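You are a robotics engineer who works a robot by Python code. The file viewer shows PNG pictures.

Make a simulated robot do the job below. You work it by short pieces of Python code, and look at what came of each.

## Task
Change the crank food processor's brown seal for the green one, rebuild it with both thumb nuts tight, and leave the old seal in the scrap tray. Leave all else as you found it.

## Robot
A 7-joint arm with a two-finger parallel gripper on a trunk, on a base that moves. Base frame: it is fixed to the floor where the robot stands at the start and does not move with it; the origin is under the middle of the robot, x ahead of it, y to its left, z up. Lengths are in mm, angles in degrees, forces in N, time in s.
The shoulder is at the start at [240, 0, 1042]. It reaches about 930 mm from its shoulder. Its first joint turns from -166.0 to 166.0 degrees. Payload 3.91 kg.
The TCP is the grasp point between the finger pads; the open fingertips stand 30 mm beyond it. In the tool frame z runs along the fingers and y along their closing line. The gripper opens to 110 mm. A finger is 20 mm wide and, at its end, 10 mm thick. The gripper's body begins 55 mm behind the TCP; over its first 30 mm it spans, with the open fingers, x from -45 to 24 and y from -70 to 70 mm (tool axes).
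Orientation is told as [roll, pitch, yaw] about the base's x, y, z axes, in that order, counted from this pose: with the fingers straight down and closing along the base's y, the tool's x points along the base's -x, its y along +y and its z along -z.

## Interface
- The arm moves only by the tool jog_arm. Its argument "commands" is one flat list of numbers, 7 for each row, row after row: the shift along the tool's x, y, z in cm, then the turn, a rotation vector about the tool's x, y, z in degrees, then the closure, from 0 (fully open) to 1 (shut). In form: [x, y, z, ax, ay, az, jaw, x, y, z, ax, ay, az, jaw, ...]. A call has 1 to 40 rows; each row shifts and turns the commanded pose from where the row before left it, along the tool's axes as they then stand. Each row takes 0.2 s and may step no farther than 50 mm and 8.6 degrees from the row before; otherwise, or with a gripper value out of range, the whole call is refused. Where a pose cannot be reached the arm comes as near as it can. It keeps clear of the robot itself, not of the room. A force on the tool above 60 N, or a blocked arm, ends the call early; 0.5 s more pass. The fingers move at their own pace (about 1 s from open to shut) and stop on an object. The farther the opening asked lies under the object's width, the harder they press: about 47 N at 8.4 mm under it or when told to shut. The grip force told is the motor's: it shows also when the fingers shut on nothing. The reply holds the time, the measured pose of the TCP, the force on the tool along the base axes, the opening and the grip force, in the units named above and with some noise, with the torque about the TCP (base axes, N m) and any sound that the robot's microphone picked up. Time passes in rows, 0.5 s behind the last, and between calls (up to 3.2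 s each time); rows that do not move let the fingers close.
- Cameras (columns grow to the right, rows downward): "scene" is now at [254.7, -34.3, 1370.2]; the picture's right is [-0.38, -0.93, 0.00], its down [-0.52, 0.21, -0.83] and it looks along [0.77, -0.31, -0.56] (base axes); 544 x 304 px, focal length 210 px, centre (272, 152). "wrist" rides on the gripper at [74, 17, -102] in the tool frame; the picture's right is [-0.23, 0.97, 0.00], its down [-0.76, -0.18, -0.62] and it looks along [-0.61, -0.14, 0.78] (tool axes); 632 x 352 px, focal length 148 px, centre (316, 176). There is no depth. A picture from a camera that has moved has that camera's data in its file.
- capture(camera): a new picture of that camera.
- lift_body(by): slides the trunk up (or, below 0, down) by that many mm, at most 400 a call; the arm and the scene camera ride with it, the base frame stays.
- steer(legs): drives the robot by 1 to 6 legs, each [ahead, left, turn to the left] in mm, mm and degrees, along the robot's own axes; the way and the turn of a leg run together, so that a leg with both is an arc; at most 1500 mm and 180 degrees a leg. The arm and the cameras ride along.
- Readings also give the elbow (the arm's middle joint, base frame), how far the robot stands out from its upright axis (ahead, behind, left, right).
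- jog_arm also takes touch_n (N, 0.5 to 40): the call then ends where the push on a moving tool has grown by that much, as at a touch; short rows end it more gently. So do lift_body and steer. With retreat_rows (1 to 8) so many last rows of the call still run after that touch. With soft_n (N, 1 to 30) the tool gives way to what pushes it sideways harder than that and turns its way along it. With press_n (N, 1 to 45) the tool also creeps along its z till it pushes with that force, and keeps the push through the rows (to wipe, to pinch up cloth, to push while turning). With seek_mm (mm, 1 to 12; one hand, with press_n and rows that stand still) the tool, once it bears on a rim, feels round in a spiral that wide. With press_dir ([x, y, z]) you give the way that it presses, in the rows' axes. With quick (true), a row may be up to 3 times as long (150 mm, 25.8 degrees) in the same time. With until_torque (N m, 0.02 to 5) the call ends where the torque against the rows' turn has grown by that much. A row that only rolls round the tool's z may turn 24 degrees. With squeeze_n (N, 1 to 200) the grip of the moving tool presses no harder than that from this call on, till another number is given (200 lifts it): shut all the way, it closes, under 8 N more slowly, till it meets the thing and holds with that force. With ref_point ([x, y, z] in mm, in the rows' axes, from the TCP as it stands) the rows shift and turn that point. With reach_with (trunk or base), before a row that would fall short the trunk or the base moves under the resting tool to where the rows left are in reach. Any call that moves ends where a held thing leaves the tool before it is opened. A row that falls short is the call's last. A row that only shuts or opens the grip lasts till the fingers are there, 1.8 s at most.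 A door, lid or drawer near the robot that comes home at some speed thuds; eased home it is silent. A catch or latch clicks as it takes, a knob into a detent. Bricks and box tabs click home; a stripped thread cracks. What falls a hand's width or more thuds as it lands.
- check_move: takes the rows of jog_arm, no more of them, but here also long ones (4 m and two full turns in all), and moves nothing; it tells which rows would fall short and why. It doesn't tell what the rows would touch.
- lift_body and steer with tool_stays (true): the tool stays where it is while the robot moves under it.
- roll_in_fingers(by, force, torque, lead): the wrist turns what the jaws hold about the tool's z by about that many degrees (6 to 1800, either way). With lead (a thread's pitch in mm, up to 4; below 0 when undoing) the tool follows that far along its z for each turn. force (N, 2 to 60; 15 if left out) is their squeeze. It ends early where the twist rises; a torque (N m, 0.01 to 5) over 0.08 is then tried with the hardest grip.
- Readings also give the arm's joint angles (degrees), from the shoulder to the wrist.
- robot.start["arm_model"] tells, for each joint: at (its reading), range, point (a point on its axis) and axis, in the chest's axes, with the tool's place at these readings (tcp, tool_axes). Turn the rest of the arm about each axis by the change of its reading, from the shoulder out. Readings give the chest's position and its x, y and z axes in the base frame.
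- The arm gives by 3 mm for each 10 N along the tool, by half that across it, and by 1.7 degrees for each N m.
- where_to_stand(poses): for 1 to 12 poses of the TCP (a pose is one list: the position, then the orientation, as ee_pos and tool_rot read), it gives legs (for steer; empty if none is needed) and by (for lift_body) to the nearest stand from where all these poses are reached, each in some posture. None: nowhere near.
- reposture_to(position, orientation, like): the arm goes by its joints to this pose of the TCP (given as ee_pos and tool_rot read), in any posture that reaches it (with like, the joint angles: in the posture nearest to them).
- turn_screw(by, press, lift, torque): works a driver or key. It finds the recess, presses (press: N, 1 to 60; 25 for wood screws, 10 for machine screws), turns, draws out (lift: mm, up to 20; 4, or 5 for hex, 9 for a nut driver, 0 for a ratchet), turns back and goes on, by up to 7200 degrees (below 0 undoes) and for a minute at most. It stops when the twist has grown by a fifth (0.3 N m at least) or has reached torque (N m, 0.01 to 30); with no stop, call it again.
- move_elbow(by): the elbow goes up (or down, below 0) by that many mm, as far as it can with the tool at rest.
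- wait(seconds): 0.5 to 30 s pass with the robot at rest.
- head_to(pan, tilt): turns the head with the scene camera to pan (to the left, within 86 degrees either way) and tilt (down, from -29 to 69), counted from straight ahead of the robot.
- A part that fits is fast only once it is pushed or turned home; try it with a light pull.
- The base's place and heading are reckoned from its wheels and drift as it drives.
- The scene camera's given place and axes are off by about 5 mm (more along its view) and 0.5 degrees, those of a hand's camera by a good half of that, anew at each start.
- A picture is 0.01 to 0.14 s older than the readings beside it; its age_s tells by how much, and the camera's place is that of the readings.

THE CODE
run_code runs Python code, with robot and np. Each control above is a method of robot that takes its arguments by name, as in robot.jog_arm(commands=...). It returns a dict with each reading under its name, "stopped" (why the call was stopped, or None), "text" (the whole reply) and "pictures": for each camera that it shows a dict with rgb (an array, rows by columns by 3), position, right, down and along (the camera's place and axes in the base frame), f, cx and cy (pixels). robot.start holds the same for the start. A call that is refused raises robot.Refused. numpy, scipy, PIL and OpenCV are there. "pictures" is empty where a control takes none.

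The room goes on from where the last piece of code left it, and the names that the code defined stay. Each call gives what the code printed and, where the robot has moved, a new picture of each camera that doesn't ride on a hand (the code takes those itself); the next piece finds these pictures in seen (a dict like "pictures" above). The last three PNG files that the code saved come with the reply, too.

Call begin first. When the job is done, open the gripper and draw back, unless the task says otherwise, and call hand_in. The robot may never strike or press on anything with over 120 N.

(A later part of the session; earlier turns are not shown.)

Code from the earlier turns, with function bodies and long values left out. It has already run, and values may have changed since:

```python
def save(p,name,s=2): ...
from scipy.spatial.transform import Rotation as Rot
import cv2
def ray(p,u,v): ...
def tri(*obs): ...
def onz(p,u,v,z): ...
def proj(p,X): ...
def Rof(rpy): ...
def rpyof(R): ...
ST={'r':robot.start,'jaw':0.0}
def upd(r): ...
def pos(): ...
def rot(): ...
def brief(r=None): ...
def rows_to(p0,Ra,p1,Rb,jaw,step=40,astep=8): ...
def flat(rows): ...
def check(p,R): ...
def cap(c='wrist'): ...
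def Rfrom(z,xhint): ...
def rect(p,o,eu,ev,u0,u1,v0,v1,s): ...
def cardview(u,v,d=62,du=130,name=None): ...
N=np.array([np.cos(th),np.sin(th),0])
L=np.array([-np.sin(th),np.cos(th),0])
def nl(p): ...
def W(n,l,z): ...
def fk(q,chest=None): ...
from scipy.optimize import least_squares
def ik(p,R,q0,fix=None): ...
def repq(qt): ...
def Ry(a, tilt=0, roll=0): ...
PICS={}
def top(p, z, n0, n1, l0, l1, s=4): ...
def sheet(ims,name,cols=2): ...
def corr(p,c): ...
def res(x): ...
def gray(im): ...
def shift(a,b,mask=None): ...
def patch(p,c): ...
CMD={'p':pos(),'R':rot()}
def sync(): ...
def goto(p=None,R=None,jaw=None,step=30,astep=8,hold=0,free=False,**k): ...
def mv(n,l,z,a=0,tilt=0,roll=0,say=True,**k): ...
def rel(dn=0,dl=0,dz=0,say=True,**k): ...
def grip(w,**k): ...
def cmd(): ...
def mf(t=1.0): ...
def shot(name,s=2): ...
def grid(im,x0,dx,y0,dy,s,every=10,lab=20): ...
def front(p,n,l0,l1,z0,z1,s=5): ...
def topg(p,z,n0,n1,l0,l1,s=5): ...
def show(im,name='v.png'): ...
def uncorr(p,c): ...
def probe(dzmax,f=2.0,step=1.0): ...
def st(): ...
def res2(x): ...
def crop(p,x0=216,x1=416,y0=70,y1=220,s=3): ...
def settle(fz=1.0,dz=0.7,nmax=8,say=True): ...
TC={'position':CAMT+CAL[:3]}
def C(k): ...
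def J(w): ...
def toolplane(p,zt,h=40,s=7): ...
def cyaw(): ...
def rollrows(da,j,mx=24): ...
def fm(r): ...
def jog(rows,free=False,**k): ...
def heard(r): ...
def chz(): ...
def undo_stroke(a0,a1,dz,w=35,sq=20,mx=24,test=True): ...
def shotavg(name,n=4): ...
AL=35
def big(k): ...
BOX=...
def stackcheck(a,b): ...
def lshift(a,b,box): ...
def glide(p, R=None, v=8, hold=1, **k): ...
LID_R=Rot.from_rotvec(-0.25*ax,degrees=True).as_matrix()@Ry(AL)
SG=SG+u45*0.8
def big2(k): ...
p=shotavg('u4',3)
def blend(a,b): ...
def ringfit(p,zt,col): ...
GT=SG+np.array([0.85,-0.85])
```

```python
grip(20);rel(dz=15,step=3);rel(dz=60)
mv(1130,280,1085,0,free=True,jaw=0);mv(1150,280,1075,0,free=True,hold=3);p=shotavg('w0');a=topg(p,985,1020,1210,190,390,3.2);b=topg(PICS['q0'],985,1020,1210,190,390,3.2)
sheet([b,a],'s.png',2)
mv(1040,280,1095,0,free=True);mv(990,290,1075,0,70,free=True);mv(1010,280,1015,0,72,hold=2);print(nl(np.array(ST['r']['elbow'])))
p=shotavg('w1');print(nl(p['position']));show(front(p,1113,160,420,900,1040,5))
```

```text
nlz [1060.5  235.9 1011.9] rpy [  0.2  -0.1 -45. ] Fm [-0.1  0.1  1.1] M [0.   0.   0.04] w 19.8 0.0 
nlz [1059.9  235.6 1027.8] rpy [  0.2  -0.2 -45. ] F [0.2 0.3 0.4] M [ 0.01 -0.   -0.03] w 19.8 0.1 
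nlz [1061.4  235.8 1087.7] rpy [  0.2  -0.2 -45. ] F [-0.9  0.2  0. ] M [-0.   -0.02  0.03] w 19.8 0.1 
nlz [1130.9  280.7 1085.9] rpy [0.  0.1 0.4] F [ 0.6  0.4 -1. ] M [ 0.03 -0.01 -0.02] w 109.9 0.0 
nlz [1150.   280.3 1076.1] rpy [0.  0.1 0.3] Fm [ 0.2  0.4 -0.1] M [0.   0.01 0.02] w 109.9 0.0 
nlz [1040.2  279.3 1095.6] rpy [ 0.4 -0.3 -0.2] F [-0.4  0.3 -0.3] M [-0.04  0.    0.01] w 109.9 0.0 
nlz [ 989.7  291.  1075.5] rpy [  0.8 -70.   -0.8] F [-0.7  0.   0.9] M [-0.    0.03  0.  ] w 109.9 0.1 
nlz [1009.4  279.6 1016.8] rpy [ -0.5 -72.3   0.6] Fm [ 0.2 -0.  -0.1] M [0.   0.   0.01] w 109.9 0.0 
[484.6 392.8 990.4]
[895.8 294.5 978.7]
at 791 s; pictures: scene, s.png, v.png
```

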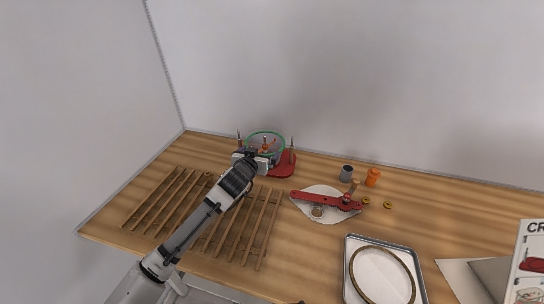

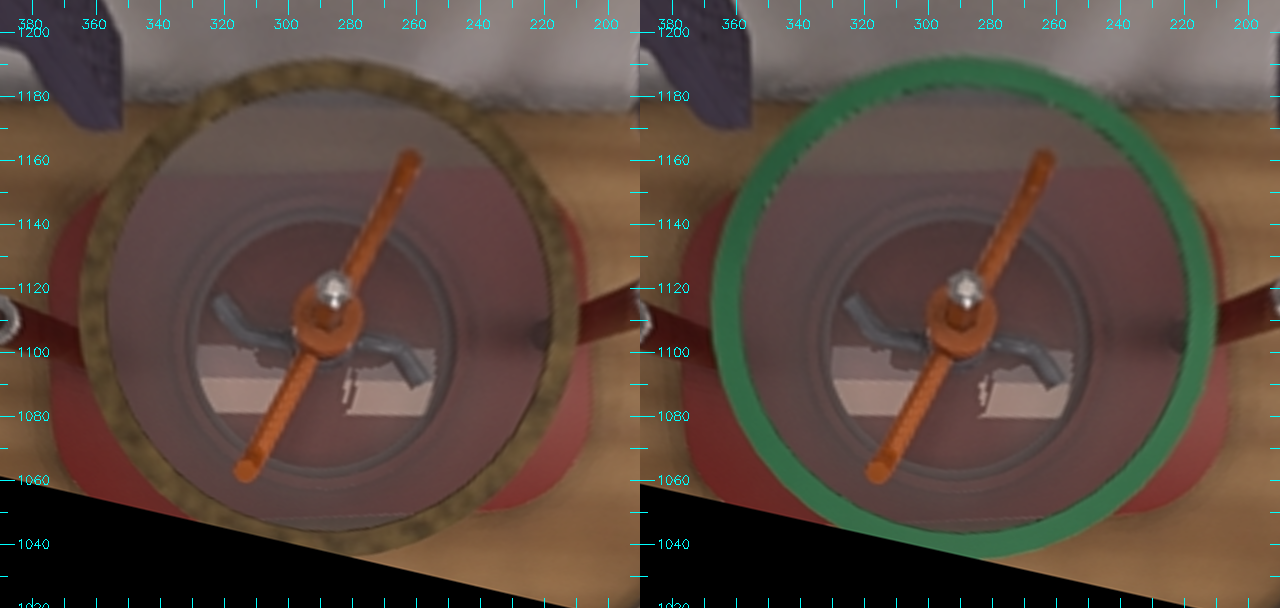

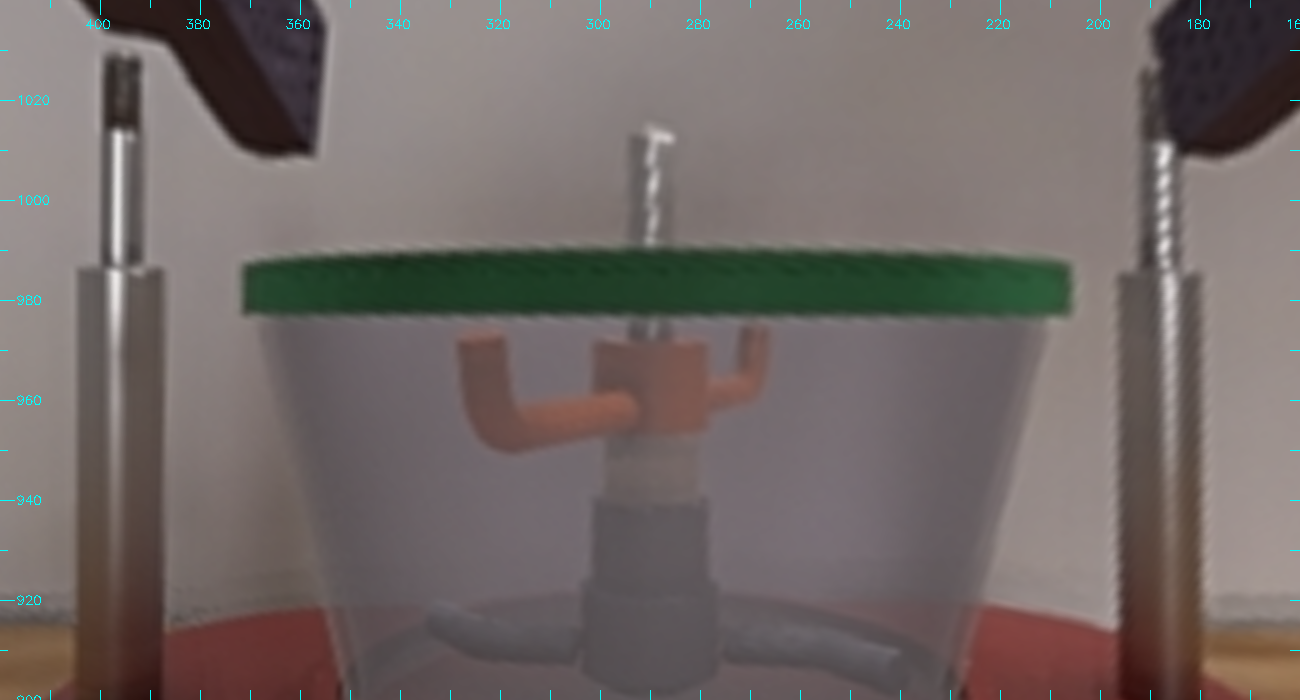

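```python
mv(980,280,1080,0,70);mv(1000,250,1110,0,0,free=True,jaw=1)
H={'L':(961,138.8),'C':(964.8,34.5),'R':(968.3,-68.5)}
ims=[]
for k,(n,l) in H.items():
    z={'L':960,'C':965,'R':1010}[k]
    mv(n+71,l-14.5,1040,0,free=True,say=False);mv(n+71,l-14.5,z,0,free=True,hold=3,touch_n=3,step=10);p=shotavg('hole'+k,6);print(nl(p['position']))
    im=top(p,907,n-20,n+20,l-20,l+20,12);ims.append((255*(im/255.)**0.6).astype(np.uint8))
    rel(dz=1040-z,say=False)
sheet(ims,'s.png',3)
```

```text
nlz [ 979.1  279.6 1081.7] rpy [  0.1 -70.3   0.1] F [-0.6  0.   0.3] M [-0.   -0.02  0.02] w 109.9 0.0 
nlz [ 998.   250.7 1110.8] rpy [-0.2 -0.1  0. ] F [ 0.8 -0.8 -0.6] M [ 0.    0.   -0.02] w 80.0 0.1 
nlz [1031.5  123.8  960.8] rpy [-0.2  0.1 -0.1] Fm [ 0.3 -0.1 -0.2] M [-0.03  0.01  0.03] w 0.0 10.9 
[ 961.2  138.8 1059.7]
nlz [1036.5   19.8  965.8] rpy [-0.1  0.1 -0.1] Fm [0.1 0.4 0.2] M [0.01 0.03 0.02] w 0.0 11.5 
[ 964.9   34.8 1063.4]
nlz [1039.6  -83.2 1011.9] rpy [-0.1  0.1 -0.1] Fm [ 0.  -0.1  0. ] M [0.04 0.04 0.01] w 0.0 10.8 
[ 967.6  -67.6 1108.7]
at 811 s; pictures: scene, s.png
```

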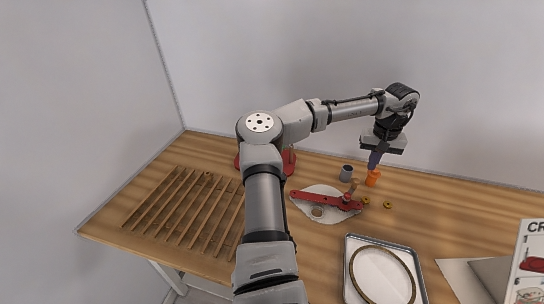

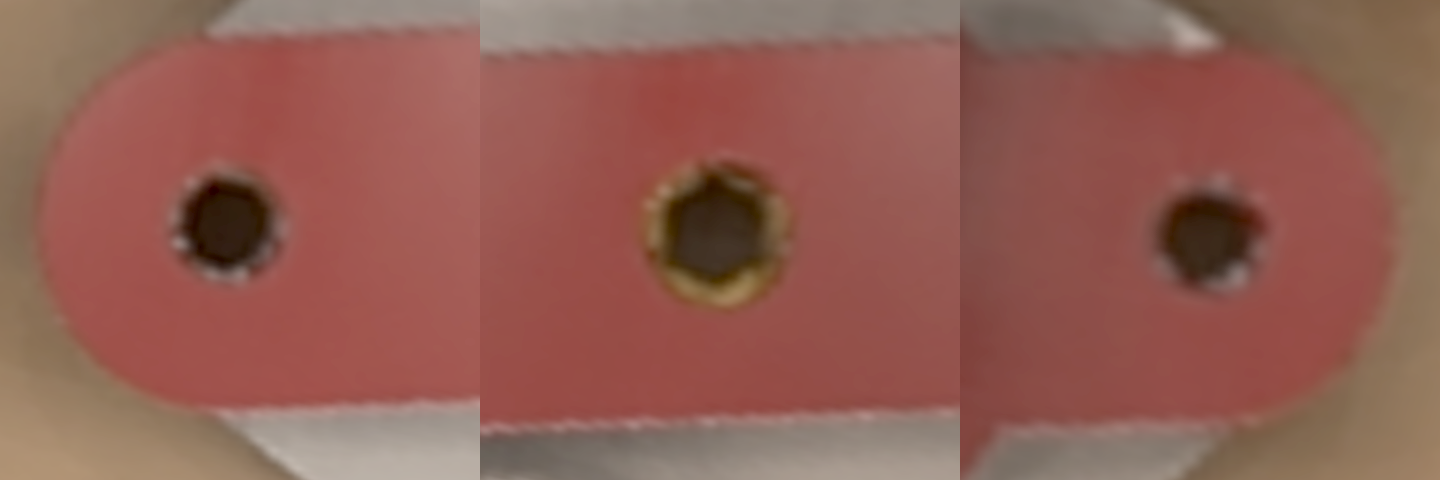

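```python
mv(919,55,1040,AL,free=True,jaw=J(54),hold=3);mv(919,55.3,945,AL,free=True,hold=3)
p=shotavg('x0')
sheet([toolplane(PICS['k0'],1050-997.5),toolplane(p,945-892)],'s.png',2)
```

```text
nlz [ 919.4   55.6 1039.6] rpy [-0.2  0.2 34.9] Fm [-0.6  0.2 -0.2] M [0.02 0.01 0.04] w 53.7 0.0 
nlz [918.9  55.7 943.8] rpy [-0.2  0.1 34.8] Fm [ 0.3 -0.  -0.4] M [-0.03 -0.03  0.01] w 53.7 0.1
at 815 s; pictures: scene, s.png
```

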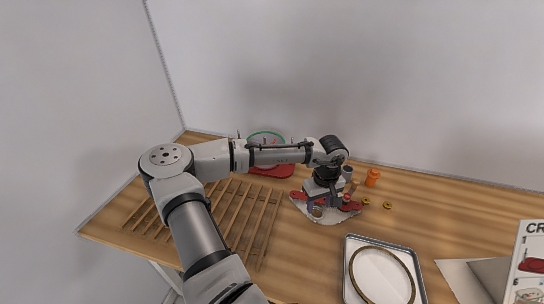

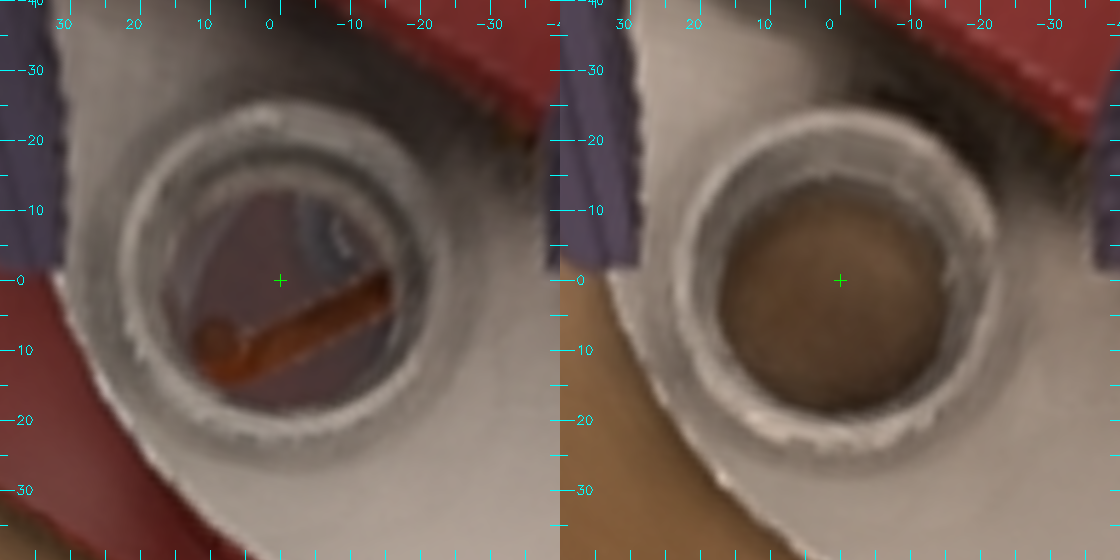

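```python
grip(57)
rel(-1.2,-0.1,0,say=False);r=rel(dz=-22,step=2,touch_n=2)
if not r['stopped']: r=rel(dz=-12,step=1,touch_n=2)
p=shotavg('x1');print(cmd());stackcheck('k1','x1');stackcheck('n4','x1')
sheet([big('k1'),big('x1')],'s.png',2)
```

```text
nlz [918.2  55.  944.4] rpy [-0.2  0.2 35.3] Fm [-0.  -0.  -0.1] M [-0.04  0.   -0.01] w 56.7 0.0 
nlz [917.   54.4 922.4] rpy [-0.2  0.2 35.3] F [ 0.2 -1.   0.3] M [-0.02  0.    0.01] w 56.7 0.1 
nlz [918.1  53.8 916.2] rpy [-0.2  0.2 35.3] F [-0.3 -0.5  0.9] M [-0.03  0.02 -0.02] w 56.7 0.0 ["stopped in row 11: the force on the tool changed by as much as was asked; the commanded pose now lies on the row's line, as far along as the tool got"]
[917.8  55.3 916.2]
{'cap': ([1.12, -0.5], 0.9), 'gear': ([0.48, -0.6], 0.98), 'bridgeEnd': None, 'collarfront': ([-0.58, 0.04], 0.85), 'bridgeL': ([-1.54, 0.17], 0.95)}
{'cap': ([1.12, -1.14], 0.99), 'gear': ([1.15, -0.52], 0.99), 'bridgeEnd': ([1.58, -1.23], 0.99), 'collarfront': ([0.02, 0.58], 0.98), 'bridgeL': ([-0.58, -0.12], 1.0)}
at 821 s; pictures: scene, s.png
```

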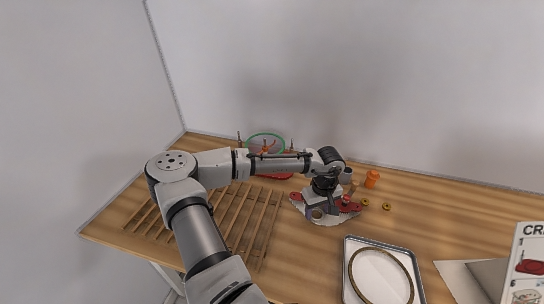

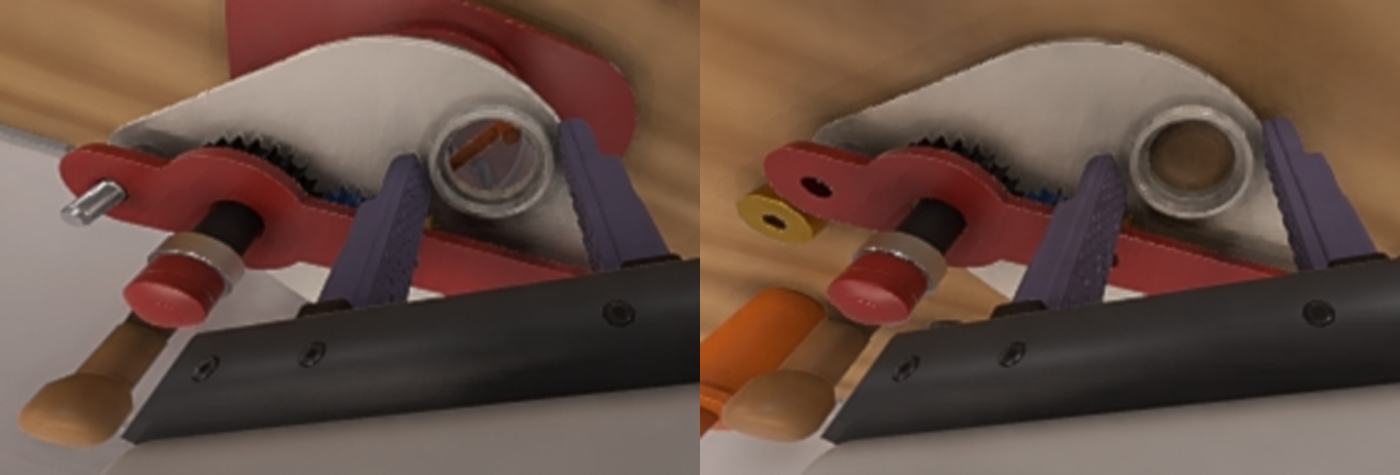

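```python
goto(R=Rot.from_euler('z',-0.2,degrees=True).as_matrix()@CMD['R'],hold=3);st()
if fm(ST['r'])[2]<0.4: rel(dz=-0.6,hold=3)
grip(0,squeeze_n=60);print(mf())
for i in range(4): r=rel(dz=1.2,hold=3)
shotavg('x2');stackcheck('n1','x2')
rel(dz=940-cmd()[2],step=3,hold=3);shotavg('x3');stackcheck('n1','x3')
sheet([big('n1'),big('x3')],'s.png',2)
```

```text
nlz [917.6  56.  916.8] rpy [-0.2  0.1 34.8] Fm [-0.2  0.3 -0.2] M [-0.01  0.03  0.03] w 56.7 0.0 
nlz [917.2  54.6 916.4] rpy [-0.1  0.1 34.8] Fm [-0.4 -0.3  0.3] M [ 0.01 -0.   -0.01] w 56.7 0.0 
nlz [917.3  54.5 916.6] rpy [-0.2  0.1 34.8] Fm [ 0.  -0.2  0.2] M [-0.01  0.   -0.02] w 47.3 47.5 
[-0.  -0.1  0. ]
nlz [917.3  54.5 916.6] rpy [-0.2  0.1 34.8] Fm [-0.1 -0.   0.1] M [ 0.   -0.01  0.  ] w 47.3 46.7 
nlz [917.4  55.  916.3] rpy [ 0.2  0.1 34.7] Fm [-0.1  0.1 -3.1] M [ 0.07  0.17 -0.03] w 47.3 47.0 
nlz [917.5  55.3 916.9] rpy [ 0.3  0.1 34.7] Fm [ 0.1  0.2 -3.9] M [ 0.15  0.21 -0.01] w 47.3 47.2 
nlz [918.   55.  919.6] rpy [ 0.3  0.1 34.7] Fm [-0.1  0.  -4.4] M [ 0.15  0.21 -0.01] w 47.3 47.2 
{'cap': ([0.5, -0.34], 0.91), 'gear': ([1.07, 0.46], 0.99), 'bridgeEnd': ([1.49, -0.08], 0.99), 'collarfront': ([-0.03, 1.02], 0.91), 'bridgeL': ([-1.38, 0.85], 0.98)}
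nlz [916.8  53.7 940.4] rpy [ 0.1  0.  34.7] Fm [ 0.1 -0.  -3.9] M [0.17 0.22 0.  ] w 47.3 46.8 
{'cap': ([0.29, -0.31], 0.96), 'gear': ([1.04, 0.32], 1.0), 'bridgeEnd': ([1.32, -0.09], 0.99), 'collarfront': ([-0.06, 0.86], 0.94), 'bridgeL': ([-0.28, 0.69], 1.0)}
at 831 s; pictures: scene, s.png
```

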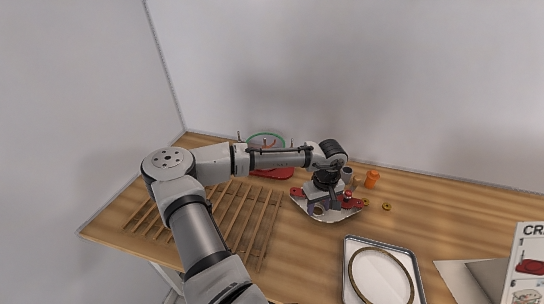

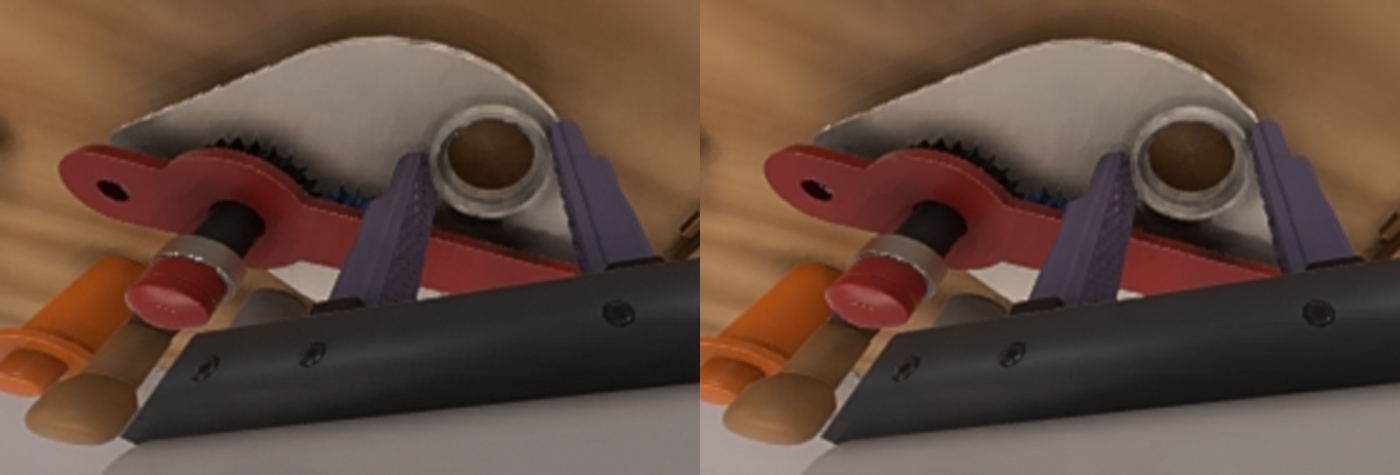

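```python
from scipy.ndimage import map_coordinates
def prep(im,sg=0.9): return cv2.GaussianBlur(im.astype(np.float32),(0,0),sg)
def pmask(poly=None,line=None,wd=5,circ=None):
    m=np.zeros((352,632),np.uint8)
    if poly is not None: cv2.fillPoly(m,[np.round(poly).astype(np.int32)],1)
    if line is not None: cv2.polylines(m,[np.round(line).astype(np.int32)],False,1,wd)
    return m>0
def backproj(cam,mask,z):
    v,u=np.nonzero(mask);d=cam['along']+np.outer((u+.5-316)/148,cam['right'])+np.outer((v+.5-176)/148,cam['down'])
    return cam['position']+d*((z-cam['position'][2])/d[:,2])[:,None],v,u
def sample(cam,img,X):
    d=X-cam['position'];zz=d@cam['along'];u=316+148*(d@cam['right'])/zz-.5;v=176+148*(d@cam['down'])/zz-.5
    return np.stack([map_coordinates(img[...,c],[v,u],order=1,mode='nearest') for c in range(3)],1)
def align(camA,imA,camB,imB,patches,c0,x0=None,prior=(5,5,5,2,2,2),sgs=(2.0,0.9)):
    # finds rigid motion x (t, rotvec deg about c0) of the patches from A to B
    x=np.zeros(6) if x0 is None else np.array(x0,float)
    for sg in sgs:
        A=prep(imA,sg);B=prep(imB,sg);P=[]
        for m,z in patches:
            X,v,u=backproj(camA,m,z);a=A[v,u];P.append((X,a-a.mean(0)))
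        def f(x,ret=False):
            Rm=Rot.from_rotvec(x[3:],degrees=True).as_matrix();e=[]
            for X,a in P:
                b=sample(camB,B,(X-c0)@Rm.T+c0+x[:3]);b=b-b.mean(0);g=np.sqrt((a*a).sum()/(b*b).sum());e.append((b*g-a).ravel()/4)
            if ret: return [round(float(np.sqrt((q**2).mean())*4),1) for q in e]
            return np.concatenate(e+[x/np.array(prior)*3])
        s=least_squares(f,x,loss='soft_l1',diff_step=None,x_scale=1.0,jac=lambda x:np.stack([(f(x+d*0.05)-f(x-d*0.05))/0.1 for d in np.eye(6)],1),max_nfev=25);x=s.x
    return x,f(x,True)
cv_=lambda pts:np.array(pts)/2.5+[120,90]
lidedge=pmask(line=cv_([(112,133),(130,122),(240,75),(320,45),(370,37),(420,40),(470,57),(520,88),(542,110)]),wd=6)
collar=pmask(poly=cv_([(440,140),(455,110),(490,100),(525,108),(545,140),(548,180),(530,212),(495,222),(460,210),(442,180)]))&~pmask(poly=cv_([(470,140),(490,132),(515,140),(520,160),(510,178),(490,182),(465,170)]))
brR=pmask(poly=cv_([(55,165),(75,140),(105,140),(170,155),(200,147),(250,152),(290,180),(315,198),(352,208),(335,268),(300,270),(262,272),(275,225),(250,192),(205,195),(180,228),(120,230),(70,205)]))
brL=pmask(poly=cv_([(445,222),(565,255),(565,272),(460,292),(432,288)]))
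HP={'lid':[(lidedge,30.5),(collar,25)],'bridge':[(brR,10),(brL,10)]}
vis=PICS['n1']['rgb'].copy()
for m in(lidedge,collar,brR,brL): vis[m]=vis[m]*0.6+np.array([0,100,0])
show(cv2.resize(vis[90:280,120:400],None,fx=3,fy=3))
c0=np.array([0,0,30.])
for a,b in[('n1','x3'),('m3','m7'),('m7','n0'),('n0','n1')]:
    for nm,pp in [('lid',HP['lid']),('bridge',HP['bridge']),('all',HP['lid']+HP['bridge'])]:
        x,e=align(TC,PICS[a]['rgb'],TC,PICS[b]['rgb'],pp,c0);print(a,b,nm,x.round(2),e)
```

```text
n1 x3 lid [-0.55 -0.   -0.56 -0.54 -0.44 -0.27] [7.0, 4.4]
n1 x3 bridge [-1.46 -0.82  1.31  0.19 -1.37  0.09] [2.3, 2.1]
n1 x3 all [-0.92 -0.07  0.14 -0.23 -0.98 -0.02] [7.2, 4.5, 2.2, 3.0]
m3 m7 lid [-0.19  0.    0.33  0.   -0.46  0.07] [6.5, 5.3]
m3 m7 bridge [ 0.14  0.01 -0.15 -0.11  0.17 -0.07] [1.4, 1.2]
m3 m7 all [-0.01  0.04  0.03  0.02  0.06 -0.  ] [7.1, 5.2, 1.5, 1.2]
m7 n0 lid [ 0.46 -0.44 -1.94 -1.7  -2.5  -0.21] [17.3, 21.5]
m7 n0 bridge [ 0.96  0.34 -0.9  -0.48  0.41 -0.23] [8.0, 4.0]
m7 n0 all [ 0.5  -0.15 -0.44 -0.37  0.26 -0.08] [16.6, 23.2, 8.1, 4.1]
n0 n1 lid [  7.38   0.86 -27.04  -1.81 -29.26  -0.44] [16.1, 24.4]
n0 n1 bridge [-1.11 -1.12  2.51  1.12 -1.1   0.16] [11.0, 5.2]
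n0 n1 all [-0.23  0.22  0.86  0.71 -1.05 -0.13] [17.6, 27.9, 11.3, 5.5]
at 831 s; pictures: v.png
```

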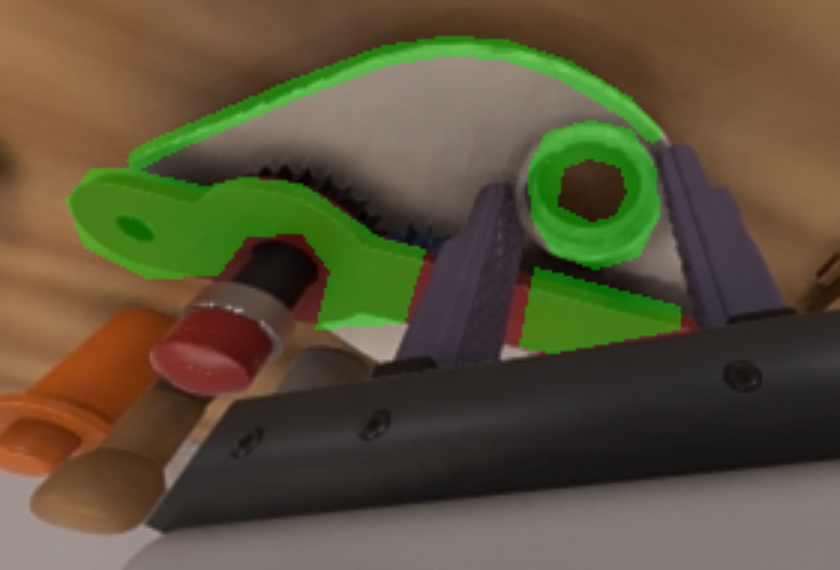

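```python
glide(W(918,55,1094),LID_R,v=8,hold=2,free=True)
glide(W(1065.0,308.0,1094),v=12,hold=3,free=True)
glide(W(1065.0,308.0,1081.1),v=4,hold=4);p=shotavg('y0',4)
for ref in('m9','k2'):
    x,e=align(TC,PICS[ref]['rgb'],TC,p['rgb'],HP['lid']+HP['bridge'],c0);print(ref,x.round(2),e)
save(PICS['m9'],'a.png');save(p,'b.png')
```

```text
nlz [ 916.    56.3 1093.2] rpy [-0.3 -0.2 35.3] Fm [-0.2  0.  -4.1] M [0.18 0.21 0.03] w 47.3 46.4 
Traceback (most recent call last):
  File "code89", line 3, in <module>
    glide(W(1065.0,308.0,1094),v=12,hold=3,free=True)
    ~~~~~^^^^^^^^^^^^^^^^^^^^^^^^^^^^^^^^^^^^^^^^^^^^
  File "code66", line 10, in glide
    r=jog(rows+[[0]*6+[ST['jaw']]]*hold,**k);st();return r
  File "code49", line 3, in jog
    r=upd(robot.jog_arm(commands=flat(rows),**k)); ST['jaw']=rows[-1][6]
          ~~~~~~~~~~~~~^^^^^^^^^^^^^^^^^^^^^^^^^
Refused: commands must be a list of 7 to 280 entries
at 838 s; pictures: scene
```

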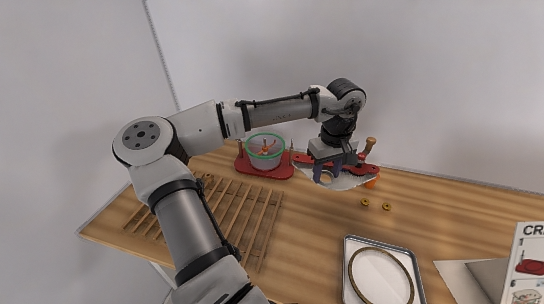

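```python
glide(W(1065.0,308.0,1094),v=12,hold=2,free=True)
glide(W(1065.0,308.0,1081.1),v=4,hold=4);p=shotavg('y0',4)
for ref in('m9','k2'):
    x,e=align(TC,PICS[ref]['rgb'],TC,p['rgb'],HP['lid']+HP['bridge'],c0);print(ref,x.round(2),e)
save(PICS['m9'],'a.png');save(p,'b.png')
```

```text
nlz [1063.7  307.5 1094.9] rpy [-0.3 -0.2 35.3] Fm [ 0.2  0.2 -3.6] M [ 0.17  0.2  -0.02] w 47.3 47.1 
nlz [1064.5  308.  1080.6] rpy [-0.3 -0.1 35.3] Fm [ 0.1 -0.  -4.1] M [0.13 0.25 0.01] w 47.3 46.9 
m9 [-0.83 -0.04  0.26 -0.29 -0.48 -0.09] [6.3, 4.0, 1.9, 2.3]
k2 [-0.95  0.03  0.55 -0.23  0.36 -0.01] [13.1, 11.4, 15.1, 1.8]
at 848 s; pictures: scene, a.png, b.png
```

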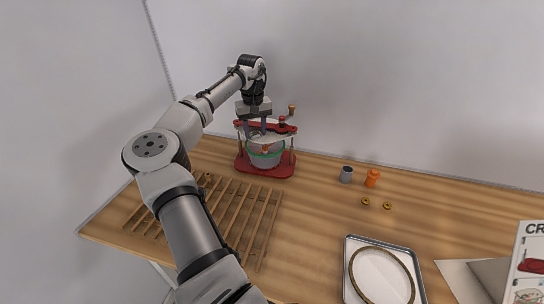

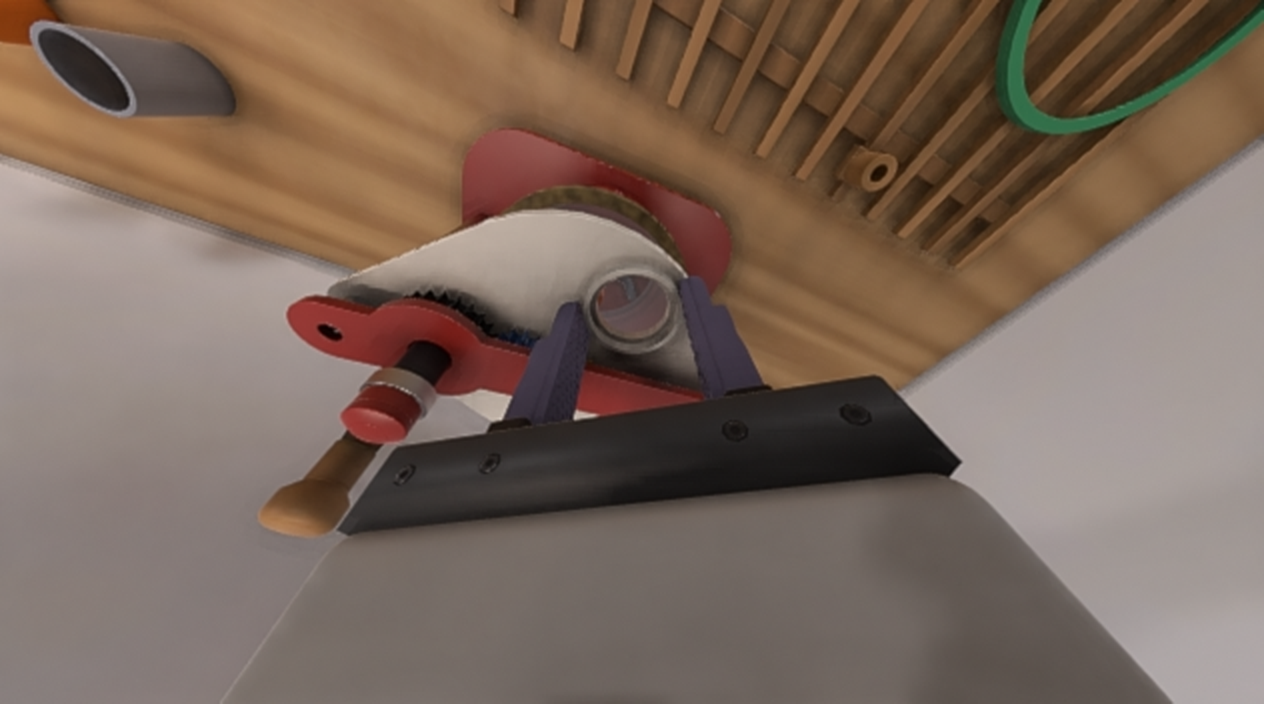

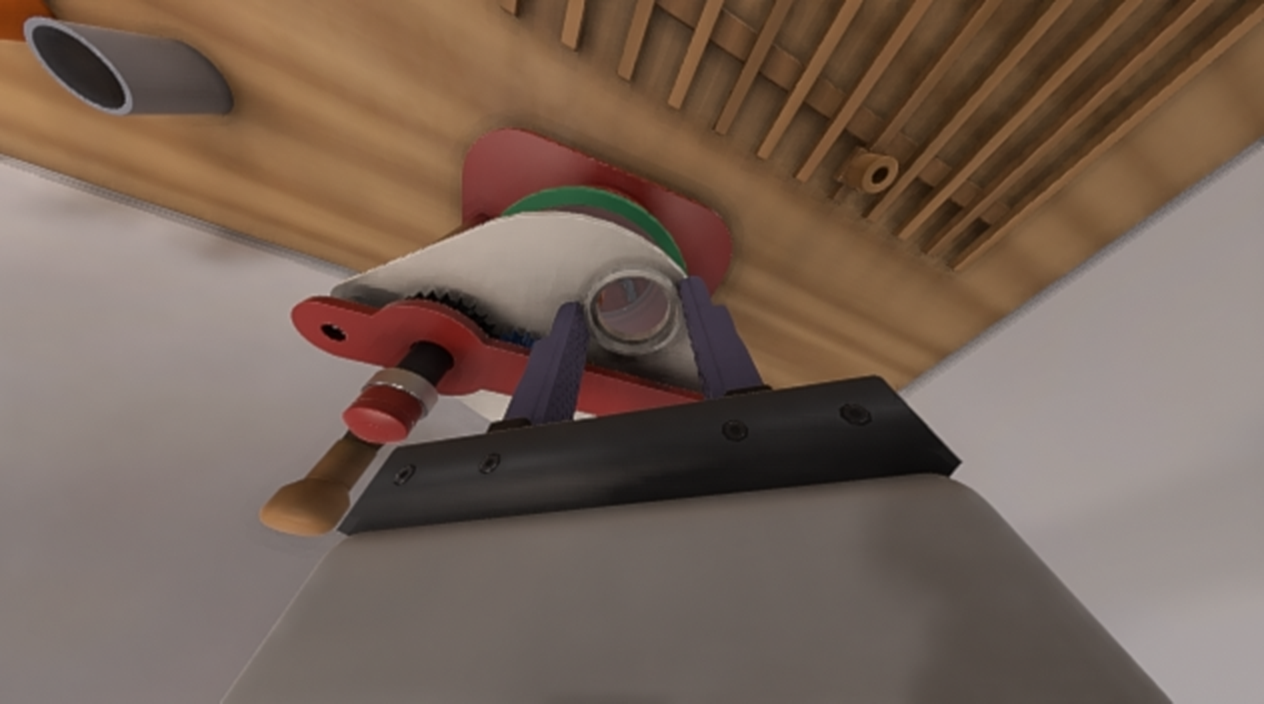

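```python
def wcam(p_,R_):
    return {'position':p_+R_@TC['position'],'right':R_@TC['right'],'down':R_@TC['down'],'along':R_@TC['along'],'f':148.,'cx':316.,'cy':176.}
def wpoly(cam,pts,z): return np.array([proj(cam,W(n,l,z)) for n,l in pts])-0.5
held=pmask(poly=np.array([(135,140),(160,135),(235,104),(250,92),(300,88),(345,115),(350,135),(395,185),(450,180),(500,240),(632,352),(0,352),(120,270)]))
def statics(ref):
    cam=wcam(PICS[ref]['cp'],Ry(AL));inside=np.zeros((352,632),bool);inside[5:-5,5:-5]=True
    out=[]
    for pts,z in [([(870,180),(985,180),(985,330),(870,330)],893),([(870,330),(985,330),(990,440),(870,440)],893),([(915,490),(995,490),(995,640),(915,640)],893),
                  ([(1008,160),(1008,415),(1080,425),(1080,395),(1038,380),(1038,200),(1080,185),(1080,150)],890),
                  ([(1030,150),(1200,150),(1200,30),(1030,30)],880),([(1070,-55),(1130,-55),(1130,-3),(1070,-3)],940),
                  ([(1215,-150),(1245,-150),(1250,90),(1220,90)],880),([(800,740),(800,790),(1150,790),(1150,740)],880)]:
        m=pmask(poly=wpoly(cam,pts,z))&inside&~held
        if m.sum()>80: out.append((m,PICS[ref]['cp'][2]-z))
    return out
def T4(x):
    M=np.eye(4);Rm=Rot.from_rotvec(x[3:],degrees=True).as_matrix();M[:3,:3]=Rm;M[:3,3]=c0-Rm@c0+x[:3];return M
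Rn=np.c_[N,L,[0,0,1]].T@Ry(AL)   # tool -> (n,l,z)
HOLES=np.array([[1109.6,393.8],[1113,289.3],[1116.5,184.6]])
HT=np.array([Rn.T@np.array([n-1065.4,l-308.4,-33.]) for n,l in HOLES])
def lidoff(ref,cur,x0=None,verbose=False):
    xs,e1=align(TC,PICS[ref]['rgb'],TC,PICS[cur]['rgb'],statics(ref),c0,x0=[0,0,PICS[cur]['cp'][2]-PICS[ref]['cp'][2],0,0,0],prior=(20,20,50,3,3,3))
    xh,e2=align(TC,PICS[ref]['rgb'],TC,PICS[cur]['rgb'],HP['lid']+HP['bridge'],c0)
    M=np.linalg.inv(T4(xs))@T4(xh)
    D=(Rn@((M[:3,:3]@HT.T+M[:3,3:4])-HT.T)).T
    if verbose: print(' static',xs.round(2),e1,'hand',xh.round(2),e2)
    return D,Rn@Rot.from_matrix(M[:3,:3]).as_rotvec(degrees=True)
vis=PICS['m7']['rgb'].copy()
for m,z in statics('m7'): vis[m]=vis[m]*0.6+np.array([0,0,100])
show(cv2.resize(vis,None,fx=1.5,fy=1.5))
seq=['k2','k4','m0','m1','m2','m3','m4','m5','m6','m7','m8','m9','y0'];acc=np.zeros((3,3));ra=np.zeros(3);CH={}
for a,b in zip(seq,seq[1:]):
    D,rv=lidoff(a,b);acc=acc+D;ra=ra+rv;CH[b]=(acc.copy(),ra.copy());print(b,nl(PICS[b]['cp'])[2],'L',acc[0].round(2),'C',acc[1].round(2),'R',acc[2].round(2),'rot',ra.round(2))
```

```text
k4 1026.1 L [0.23 0.01 2.42] C [0.14 0.   2.36] R [0.05 0.   2.3 ] rot [ 0.01  0.7  -0.05]
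m0 1032.1 L [1.06 0.16 8.69] C [0.76 0.15 9.86] R [ 0.47  0.15 11.03] rot [-0.64 -0.15 -0.16]
m1 1038.1 L [ 0.74  0.46 14.48] C [ 0.47  0.46 15.81] R [ 0.19  0.46 17.14] rot [-0.72 -0.21 -0.15]
m2 1044.1 L [ 0.98  0.47 20.25] C [ 0.69  0.47 21.61] R [ 0.4   0.46 22.96] rot [-0.74 -0.21 -0.15]
m3 1050.1 L [ 1.26  0.31 26.36] C [ 0.93  0.3  27.75] R [ 0.61  0.3  29.15] rot [-0.76 -0.18 -0.17]
m4 1056.1 L [ 1.43  0.62 32.02] C [ 1.1   0.62 33.4 ] R [ 0.77  0.61 34.78] rot [-0.75 -0.17 -0.18]
m5 1061.1 L [ 1.73  0.32 36.44] C [ 1.38  0.32 37.81] R [ 1.02  0.31 39.18] rot [-0.75 -0.16 -0.19]
m6 1064.1 L [ 2.04 -0.21 39.6 ] C [ 1.67 -0.21 40.98] R [ 1.3  -0.22 42.37] rot [-0.76 -0.13 -0.2 ]
m7 1067.1 L [ 2.03  0.27 42.82] C [ 1.65  0.26 44.21] R [ 1.27  0.26 45.6 ] rot [-0.76 -0.15 -0.2 ]
m8 1071.1 L [ 2.54 -0.34 46.97] C [ 2.11 -0.35 48.36] R [ 1.68 -0.36 49.75] rot [-0.76 -0.17 -0.23]
m9 1081.1 L [ 1.99 -0.75 56.39] C [ 1.51 -0.76 57.8 ] R [ 1.03 -0.77 59.22] rot [-0.77 -0.16 -0.26]
y0 1081.1 L [ 2.56 -0.21 57.07] C [ 2.25 -0.21 57.56] R [ 1.94 -0.21 58.04] rot [-0.25 -0.39 -0.17]
at 848 s; pictures: v.png
```

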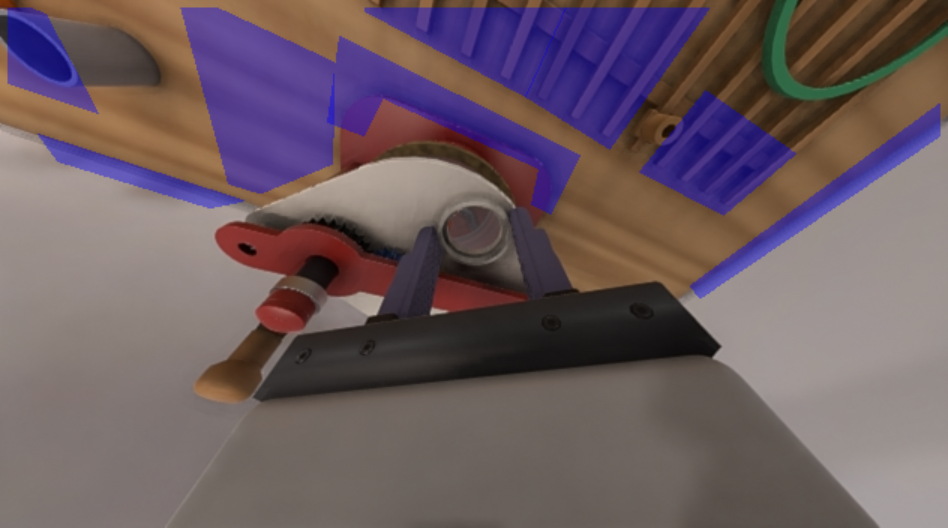

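```python
def ideal(z):
    # mean on-stud line from the way up
    zs=[nl(PICS[k]['cp'])[2] for k in seq[2:9]];A=np.array([CH[k][0][:,:2].ravel() for k in seq[2:9]])
    co_=np.polyfit(zs,A,1);v=(co_[0]*z+co_[1]).reshape(3,2);v[:,1]=A.reshape(-1,3,2)[:,:,1].mean()
    return v
ZR={k:nl(PICS[k]['cp'])[2] for k in seq[1:-1]}
def err(name):
    p=shotavg(name,3);z=cmd()[2];ref=min(ZR,key=lambda k:abs(ZR[k]-z))
    D,rv=lidoff(ref,name);A=CH[ref][0]+D;E=A[:,:2]-ideal(z)
    print(' ',name,ref,'cmd',cmd(),'err n',E[:,0].round(2),'l',E[:,1].round(2),'h',A[:,2].round(1),'rot',(CH[ref][1]+rv).round(2))
    return E,A[:,2]
def trim(E,g=1.0):
    yaw=np.degrees((E[2,0]-E[0,0])/209)   # + : lid turned CCW
    dR=Rot.from_euler('z',-yaw*g,degrees=True).as_matrix();c=W(1113,289.3,0)-CMD['p'];c[2]=0
    goto(CMD['p']+c-dR@c-g*W(E[1,0],E[1,1],0),dR@CMD['R'],hold=4);st()
rel(dz=-10,step=2,hold=4,touch_n=2)
for i in range(4):
    E,h=err('y1')
    if np.abs(E).max()<0.35: break
    trim(E)
```

```text
nlz [1064.5  308.1 1070.3] rpy [-0.3 -0.2 35.3] Fm [-0.3 -0.2 -4.1] M [ 0.15  0.2  -0.01] w 47.3 46.9 
  y1 m8 cmd [1065.   308.  1071.1] err n [0.08 0.67 1.27] l [-0.74 -0.72 -0.7 ] h [46.5 46.8 47.1] rot [-0.15 -0.3   0.12]
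nlz [1065.2  309.4 1071.5] rpy [-0.5 -0.2 34.7] Fm [ 0.4  0.3 -4.1] M [ 0.19  0.2  -0.03] w 47.3 47.0 
  y1 m8 cmd [1064.4  309.  1071.1] err n [0.58 0.29 0.01] l [0.14 0.13 0.12] h [46.8 47.3 47.8] rot [-0.24 -0.47 -0.36]
nlz [1064.7  308.9 1069.9] rpy [-0.5 -0.2 34.7] Fm [ 0.2  0.2 -4.1] M [0.19 0.22 0.01] w 47.3 46.7 
  y1 m8 cmd [1064.1  308.7 1071.1] err n [ 0.06 -0.3  -0.66] l [-0.92 -0.93 -0.94] h [47.1 47.7 48.2] rot [-0.27 -0.51 -0.4 ]
nlz [1063.9  309.9 1071.1] rpy [-0.3 -0.2 35.2] Fm [-0.1  0.3 -4.1] M [0.17 0.21 0.01] w 47.3 47.7 
  y1 m8 cmd [1064.3  309.5 1071.1] err n [-0.75 -0.16  0.44] l [0.71 0.73 0.75] h [47.  47.2 47.3] rot [-0.07 -0.3   0.12]
nlz [1065.2  309.4 1071.7] rpy [-0.4  0.1 34.7] Fm [ 0.  -0.2 -4.1] M [ 0.16  0.22 -0.01] w 47.3 47.1
at 855 s; pictures: scene
```

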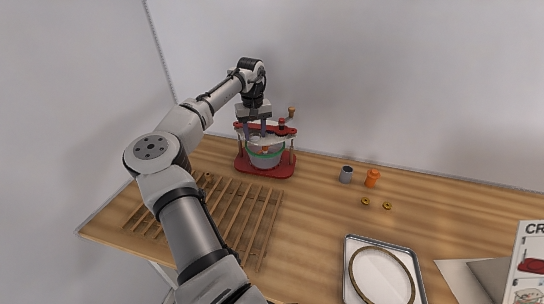

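```python
def bridgemove(a,b):
    return {k:(lshift(a,b,BOX[k]) or [None])[0] for k in('bridgeEnd','bridgeL','gear','cap')}
E,h=err('y2')
if np.abs(E).max()>0.7: trim(E,0.4);E,h=err('y2')
for i in range(7):
    r=rel(dz=-1.2,hold=3);E,h=err('y3');print('     ',bridgemove('y2','y3'))
    if fm(r)[2]>-3.0 or (np.abs(E).max()>1.3 and cmd()[2]>1064): break
```

```text
y2 m8 cmd [1064.6  309.  1071.1] err n [ 0.41  0.03 -0.35] l [-0.52 -0.54 -0.55] h [46.7 47.3 47.9] rot [-0.33 -0.01 -0.41]
nlz [1064.5  309.1 1070.6] rpy [-0.4  0.1 34.7] Fm [ 0.1  0.4 -4.2] M [0.12 0.23 0.02] w 47.3 47.2 
  y3 m8 cmd [1064.6  309.  1069.9] err n [ 0.23 -0.12 -0.48] l [-0.19 -0.2  -0.22] h [45.1 45.7 46.3] rot [-0.32 -0.04 -0.4 ]
      {'bridgeEnd': [-0.01, 0.0], 'bridgeL': [0.12, 0.04], 'gear': [-0.02, -0.01], 'cap': [-0.0, -0.0]}
nlz [1063.9  309.4 1069.9] rpy [-0.4  0.1 34.7] Fm [ 0.3  0.1 -4.5] M [0.15 0.22 0.02] w 47.3 47.1 
  y3 m7 cmd [1064.6  309.  1068.7] err n [ 0.25 -0.09 -0.42] l [-0.01 -0.02 -0.03] h [44.5 45.1 45.6] rot [-0.3   0.05 -0.38]
      {'bridgeEnd': [-0.02, -0.01], 'bridgeL': [0.09, 0.09], 'gear': [-0.03, -0.0], 'cap': [0.03, -0.01]}
nlz [1064.2  309.5 1068.1] rpy [-0.4  0.1 34.7] Fm [ 0.1 -0.  -4.2] M [0.17 0.21 0.  ] w 47.3 46.8 
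  y3 m7 cmd [1064.6  309.  1067.5] err n [ 0.08 -0.21 -0.5 ] l [0.26 0.25 0.24] h [43.1 43.6 44.1] rot [-0.29  0.07 -0.35]
      {'bridgeEnd': [0.0, -0.0], 'bridgeL': [0.18, 0.15], 'gear': [-0.05, -0.02], 'cap': [0.01, 0.01]}
nlz [1066.2  309.  1066.4] rpy [-0.4  0.1 34.7] Fm [-0.2 -0.1 -4.2] M [0.18 0.24 0.01] w 47.3 46.3 
  y3 m7 cmd [1064.6  309.  1066.3] err n [ 0.39  0.07 -0.24] l [-0.22 -0.23 -0.24] h [41.8 42.4 42.9] rot [-0.31  0.03 -0.37]
      {'bridgeEnd': [-0.0, -0.02], 'bridgeL': [0.12, 0.14], 'gear': [-0.04, 0.02], 'cap': [0.02, 0.03]}
nlz [1063.9  309.7 1065.6] rpy [-0.4  0.1 34.7] Fm [-0.1 -0.1 -3.9] M [ 0.18  0.25 -0.02] w 47.3 46.7 
  y3 m6 cmd [1064.6  309.  1065.1] err n [ 0.33  0.03 -0.27] l [-0.02 -0.03 -0.04] h [41.2 41.8 42.3] rot [-0.31  0.08 -0.36]
      {'bridgeEnd': [-0.03, -0.03], 'bridgeL': [0.18, 0.17], 'gear': [-0.05, 0.01], 'cap': [0.01, 0.04]}
nlz [1064.   309.6 1063.9] rpy [-0.4  0.1 34.7] Fm [ 0.1 -0.6 -4. ] M [ 0.16  0.21 -0.01] w 47.3 47.0 
  y3 m6 cmd [1064.6  309.  1063.9] err n [ 0.37  0.07 -0.23] l [0.17 0.16 0.14] h [39.6 40.2 40.7] rot [-0.31  0.12 -0.36]
      {'bridgeEnd': [-0.02, -0.02], 'bridgeL': [0.2, 0.21], 'gear': [-0.04, -0.03], 'cap': [0.04, 0.01]}
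nlz [1064.4  309.6 1062. ] rpy [-0.4  0.1 34.7] Fm [-0.1 -0.4 -3.7] M [ 0.08  0.22 -0.02] w 47.3 47.4 
  y3 m6 cmd [1064.6  309.  1062.7] err n [ 0.35  0.01 -0.33] l [0.17 0.16 0.15] h [38.1 38.6 39.2] rot [-0.32  0.09 -0.38]
      {'bridgeEnd': [-0.02, -0.01], 'bridgeL': [0.23, 0.15], 'gear': [-0.04, -0.03], 'cap': [0.05, 0.06]}
at 861 s; pictures: scene
```

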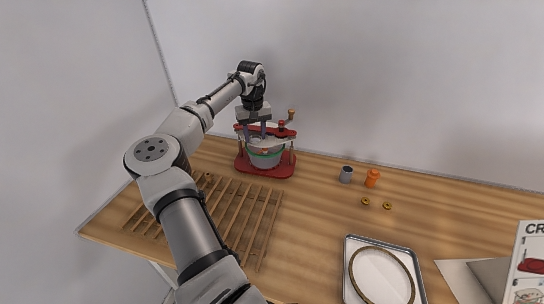

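```python
def descend(hmin,dz=1.3,nmax=20):
    for i in range(nmax):
        r=rel(dz=-dz,hold=3,say=False);E,h=err('y3');b=bridgemove('y2','y3');print('      F',fm(r),'M',r['moment'],b,heard(r) or '')
        if fm(r)[2]>-2.9: print('force');return
        if b['bridgeEnd'] is None or abs(b['bridgeEnd'][1])>0.6 or abs(b['bridgeEnd'][0])>0.8 or abs(b['bridgeL'][1])>0.65: print('bridge');return
        if h[1]<hmin: return
descend(25)
sheet([big('y2'),big('y3')],'s.png',2)
```

```text
y3 m5 cmd [1064.6  309.  1061.4] err n [ 0.5   0.21 -0.08] l [-0.14 -0.15 -0.16] h [36.9 37.4 38. ] rot [-0.31  0.12 -0.35]
      F [ 0.2  0.  -4.1] M [0.23, 0.12, 0.01] {'bridgeEnd': [-0.02, -0.02], 'bridgeL': [0.27, 0.16], 'gear': [-0.06, -0.03], 'cap': [0.06, 0.06]} 
  y3 m5 cmd [1064.6  309.  1060.1] err n [ 0.42  0.14 -0.15] l [0.11 0.1  0.09] h [35.1 35.7 36.3] rot [-0.32  0.13 -0.34]
      F [-0.3 -0.2 -4.1] M [0.25, 0.09, -0.01] {'bridgeEnd': [-0.02, -0.03], 'bridgeL': [0.3, 0.15], 'gear': [-0.06, -0.05], 'cap': [0.08, 0.05]} 
  y3 m5 cmd [1064.6  309.  1058.8] err n [ 0.48  0.13 -0.22] l [0.09 0.08 0.07] h [34.8 35.3 35.8] rot [-0.29  0.1  -0.38]
      F [-0.  -0.2 -3.6] M [0.26, 0.07, -0.01] {'bridgeEnd': [-0.02, -0.03], 'bridgeL': [0.34, 0.14], 'gear': [-0.05, -0.04], 'cap': [0.05, 0.05]} 
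  y3 m4 cmd [1064.6  309.  1057.5] err n [ 0.41  0.1  -0.21] l [0.19 0.18 0.17] h [32.9 33.6 34.4] rot [-0.41  0.27 -0.35]
      F [-0.3 -0.8 -4.2] M [0.24, 0.12, 0.02] {'bridgeEnd': [-0.11, -0.03], 'bridgeL': [0.46, 0.12], 'gear': [-0.09, -0.04], 'cap': [0.11, 0.03]} 
  y3 m4 cmd [1064.6  309.  1056.2] err n [ 0.3  -0.02 -0.35] l [0.2  0.19 0.18] h [31.3 32.  32.7] rot [-0.37  0.28 -0.36]
      F [-0.1 -0.5 -3.7] M [0.22, 0.15, -0.03] {'bridgeEnd': [-0.1, 0.01], 'bridgeL': [0.58, 0.14], 'gear': [-0.09, -0.05], 'cap': [0.09, 0.03]} 
  y3 m4 cmd [1064.6  309.  1054.9] err n [ 0.26 -0.05 -0.36] l [0.25 0.24 0.23] h [30.9 31.5 32.2] rot [-0.38  0.21 -0.35]
      F [-0.2 -0.9 -3.4] M [0.24, 0.12, 0.03] {'bridgeEnd': [-0.13, -0.01], 'bridgeL': [0.56, 0.11], 'gear': [-0.08, -0.05], 'cap': [0.08, 0.05]} 
  y3 m4 cmd [1064.6  309.  1053.6] err n [ 0.26 -0.07 -0.41] l [0.31 0.29 0.28] h [29.1 29.9 30.6] rot [-0.43  0.26 -0.36]
      F [-0.3 -0.3 -4. ] M [0.24, 0.14, 0.01] {'bridgeEnd': [-0.18, 0.13], 'bridgeL': [0.48, 0.13], 'gear': [-0.12, -0.02], 'cap': [0.08, 0.03]} 
  y3 m3 cmd [1064.6  309.  1052.3] err n [ 0.44  0.12 -0.2 ] l [-0.04 -0.05 -0.07] h [27.7 28.4 29.1] rot [-0.39  0.18 -0.35]
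      F [ 0.1 -0.1 -4. ] M [0.27, 0.13, 0.0] {'bridgeEnd': [-0.19, 0.12], 'bridgeL': [0.51, 0.12], 'gear': [-0.16, -0.01], 'cap': [0.08, 0.06]} 
  y3 m3 cmd [1064.6  309.  1051. ] err n [ 0.43  0.12 -0.18] l [0.26 0.25 0.24] h [25.9 26.6 27.3] rot [-0.39  0.2  -0.34]
      F [-0.2 -0.  -3.8] M [0.25, 0.15, -0.01] {'bridgeEnd': [-0.2, 0.14], 'bridgeL': [0.54, 0.15], 'gear': [-0.13, -0.01], 'cap': [0.04, 0.03]} 
  y3 m3 cmd [1064.6  309.  1049.7] err n [0.75 0.41 0.06] l [-0.33 -0.34 -0.35] h [24.8 25.5 26.2] rot [-0.37  0.16 -0.36]
      F [ 0.   0.1 -4.4] M [0.21, 0.17, -0.03] {'bridgeEnd': [-0.22, 0.11], 'bridgeL': [0.58, 0.17], 'gear': [-0.19, 0.02], 'cap': [0.08, 0.03]} 
  y3 m3 cmd [1064.6  309.  1048.4] err n [0.64 0.35 0.06] l [ 0.01  0.01 -0.  ] h [23.7 24.4 25.1] rot [-0.4   0.25 -0.33]
      F [-0.3  0.  -3.5] M [0.26, 0.12, 0.01] {'bridgeEnd': [-0.22, 0.12], 'bridgeL': [0.46, 0.09], 'gear': [-0.13, -0.02], 'cap': [0.04, 0.01]}
at 871 s; pictures: scene, s.png
```

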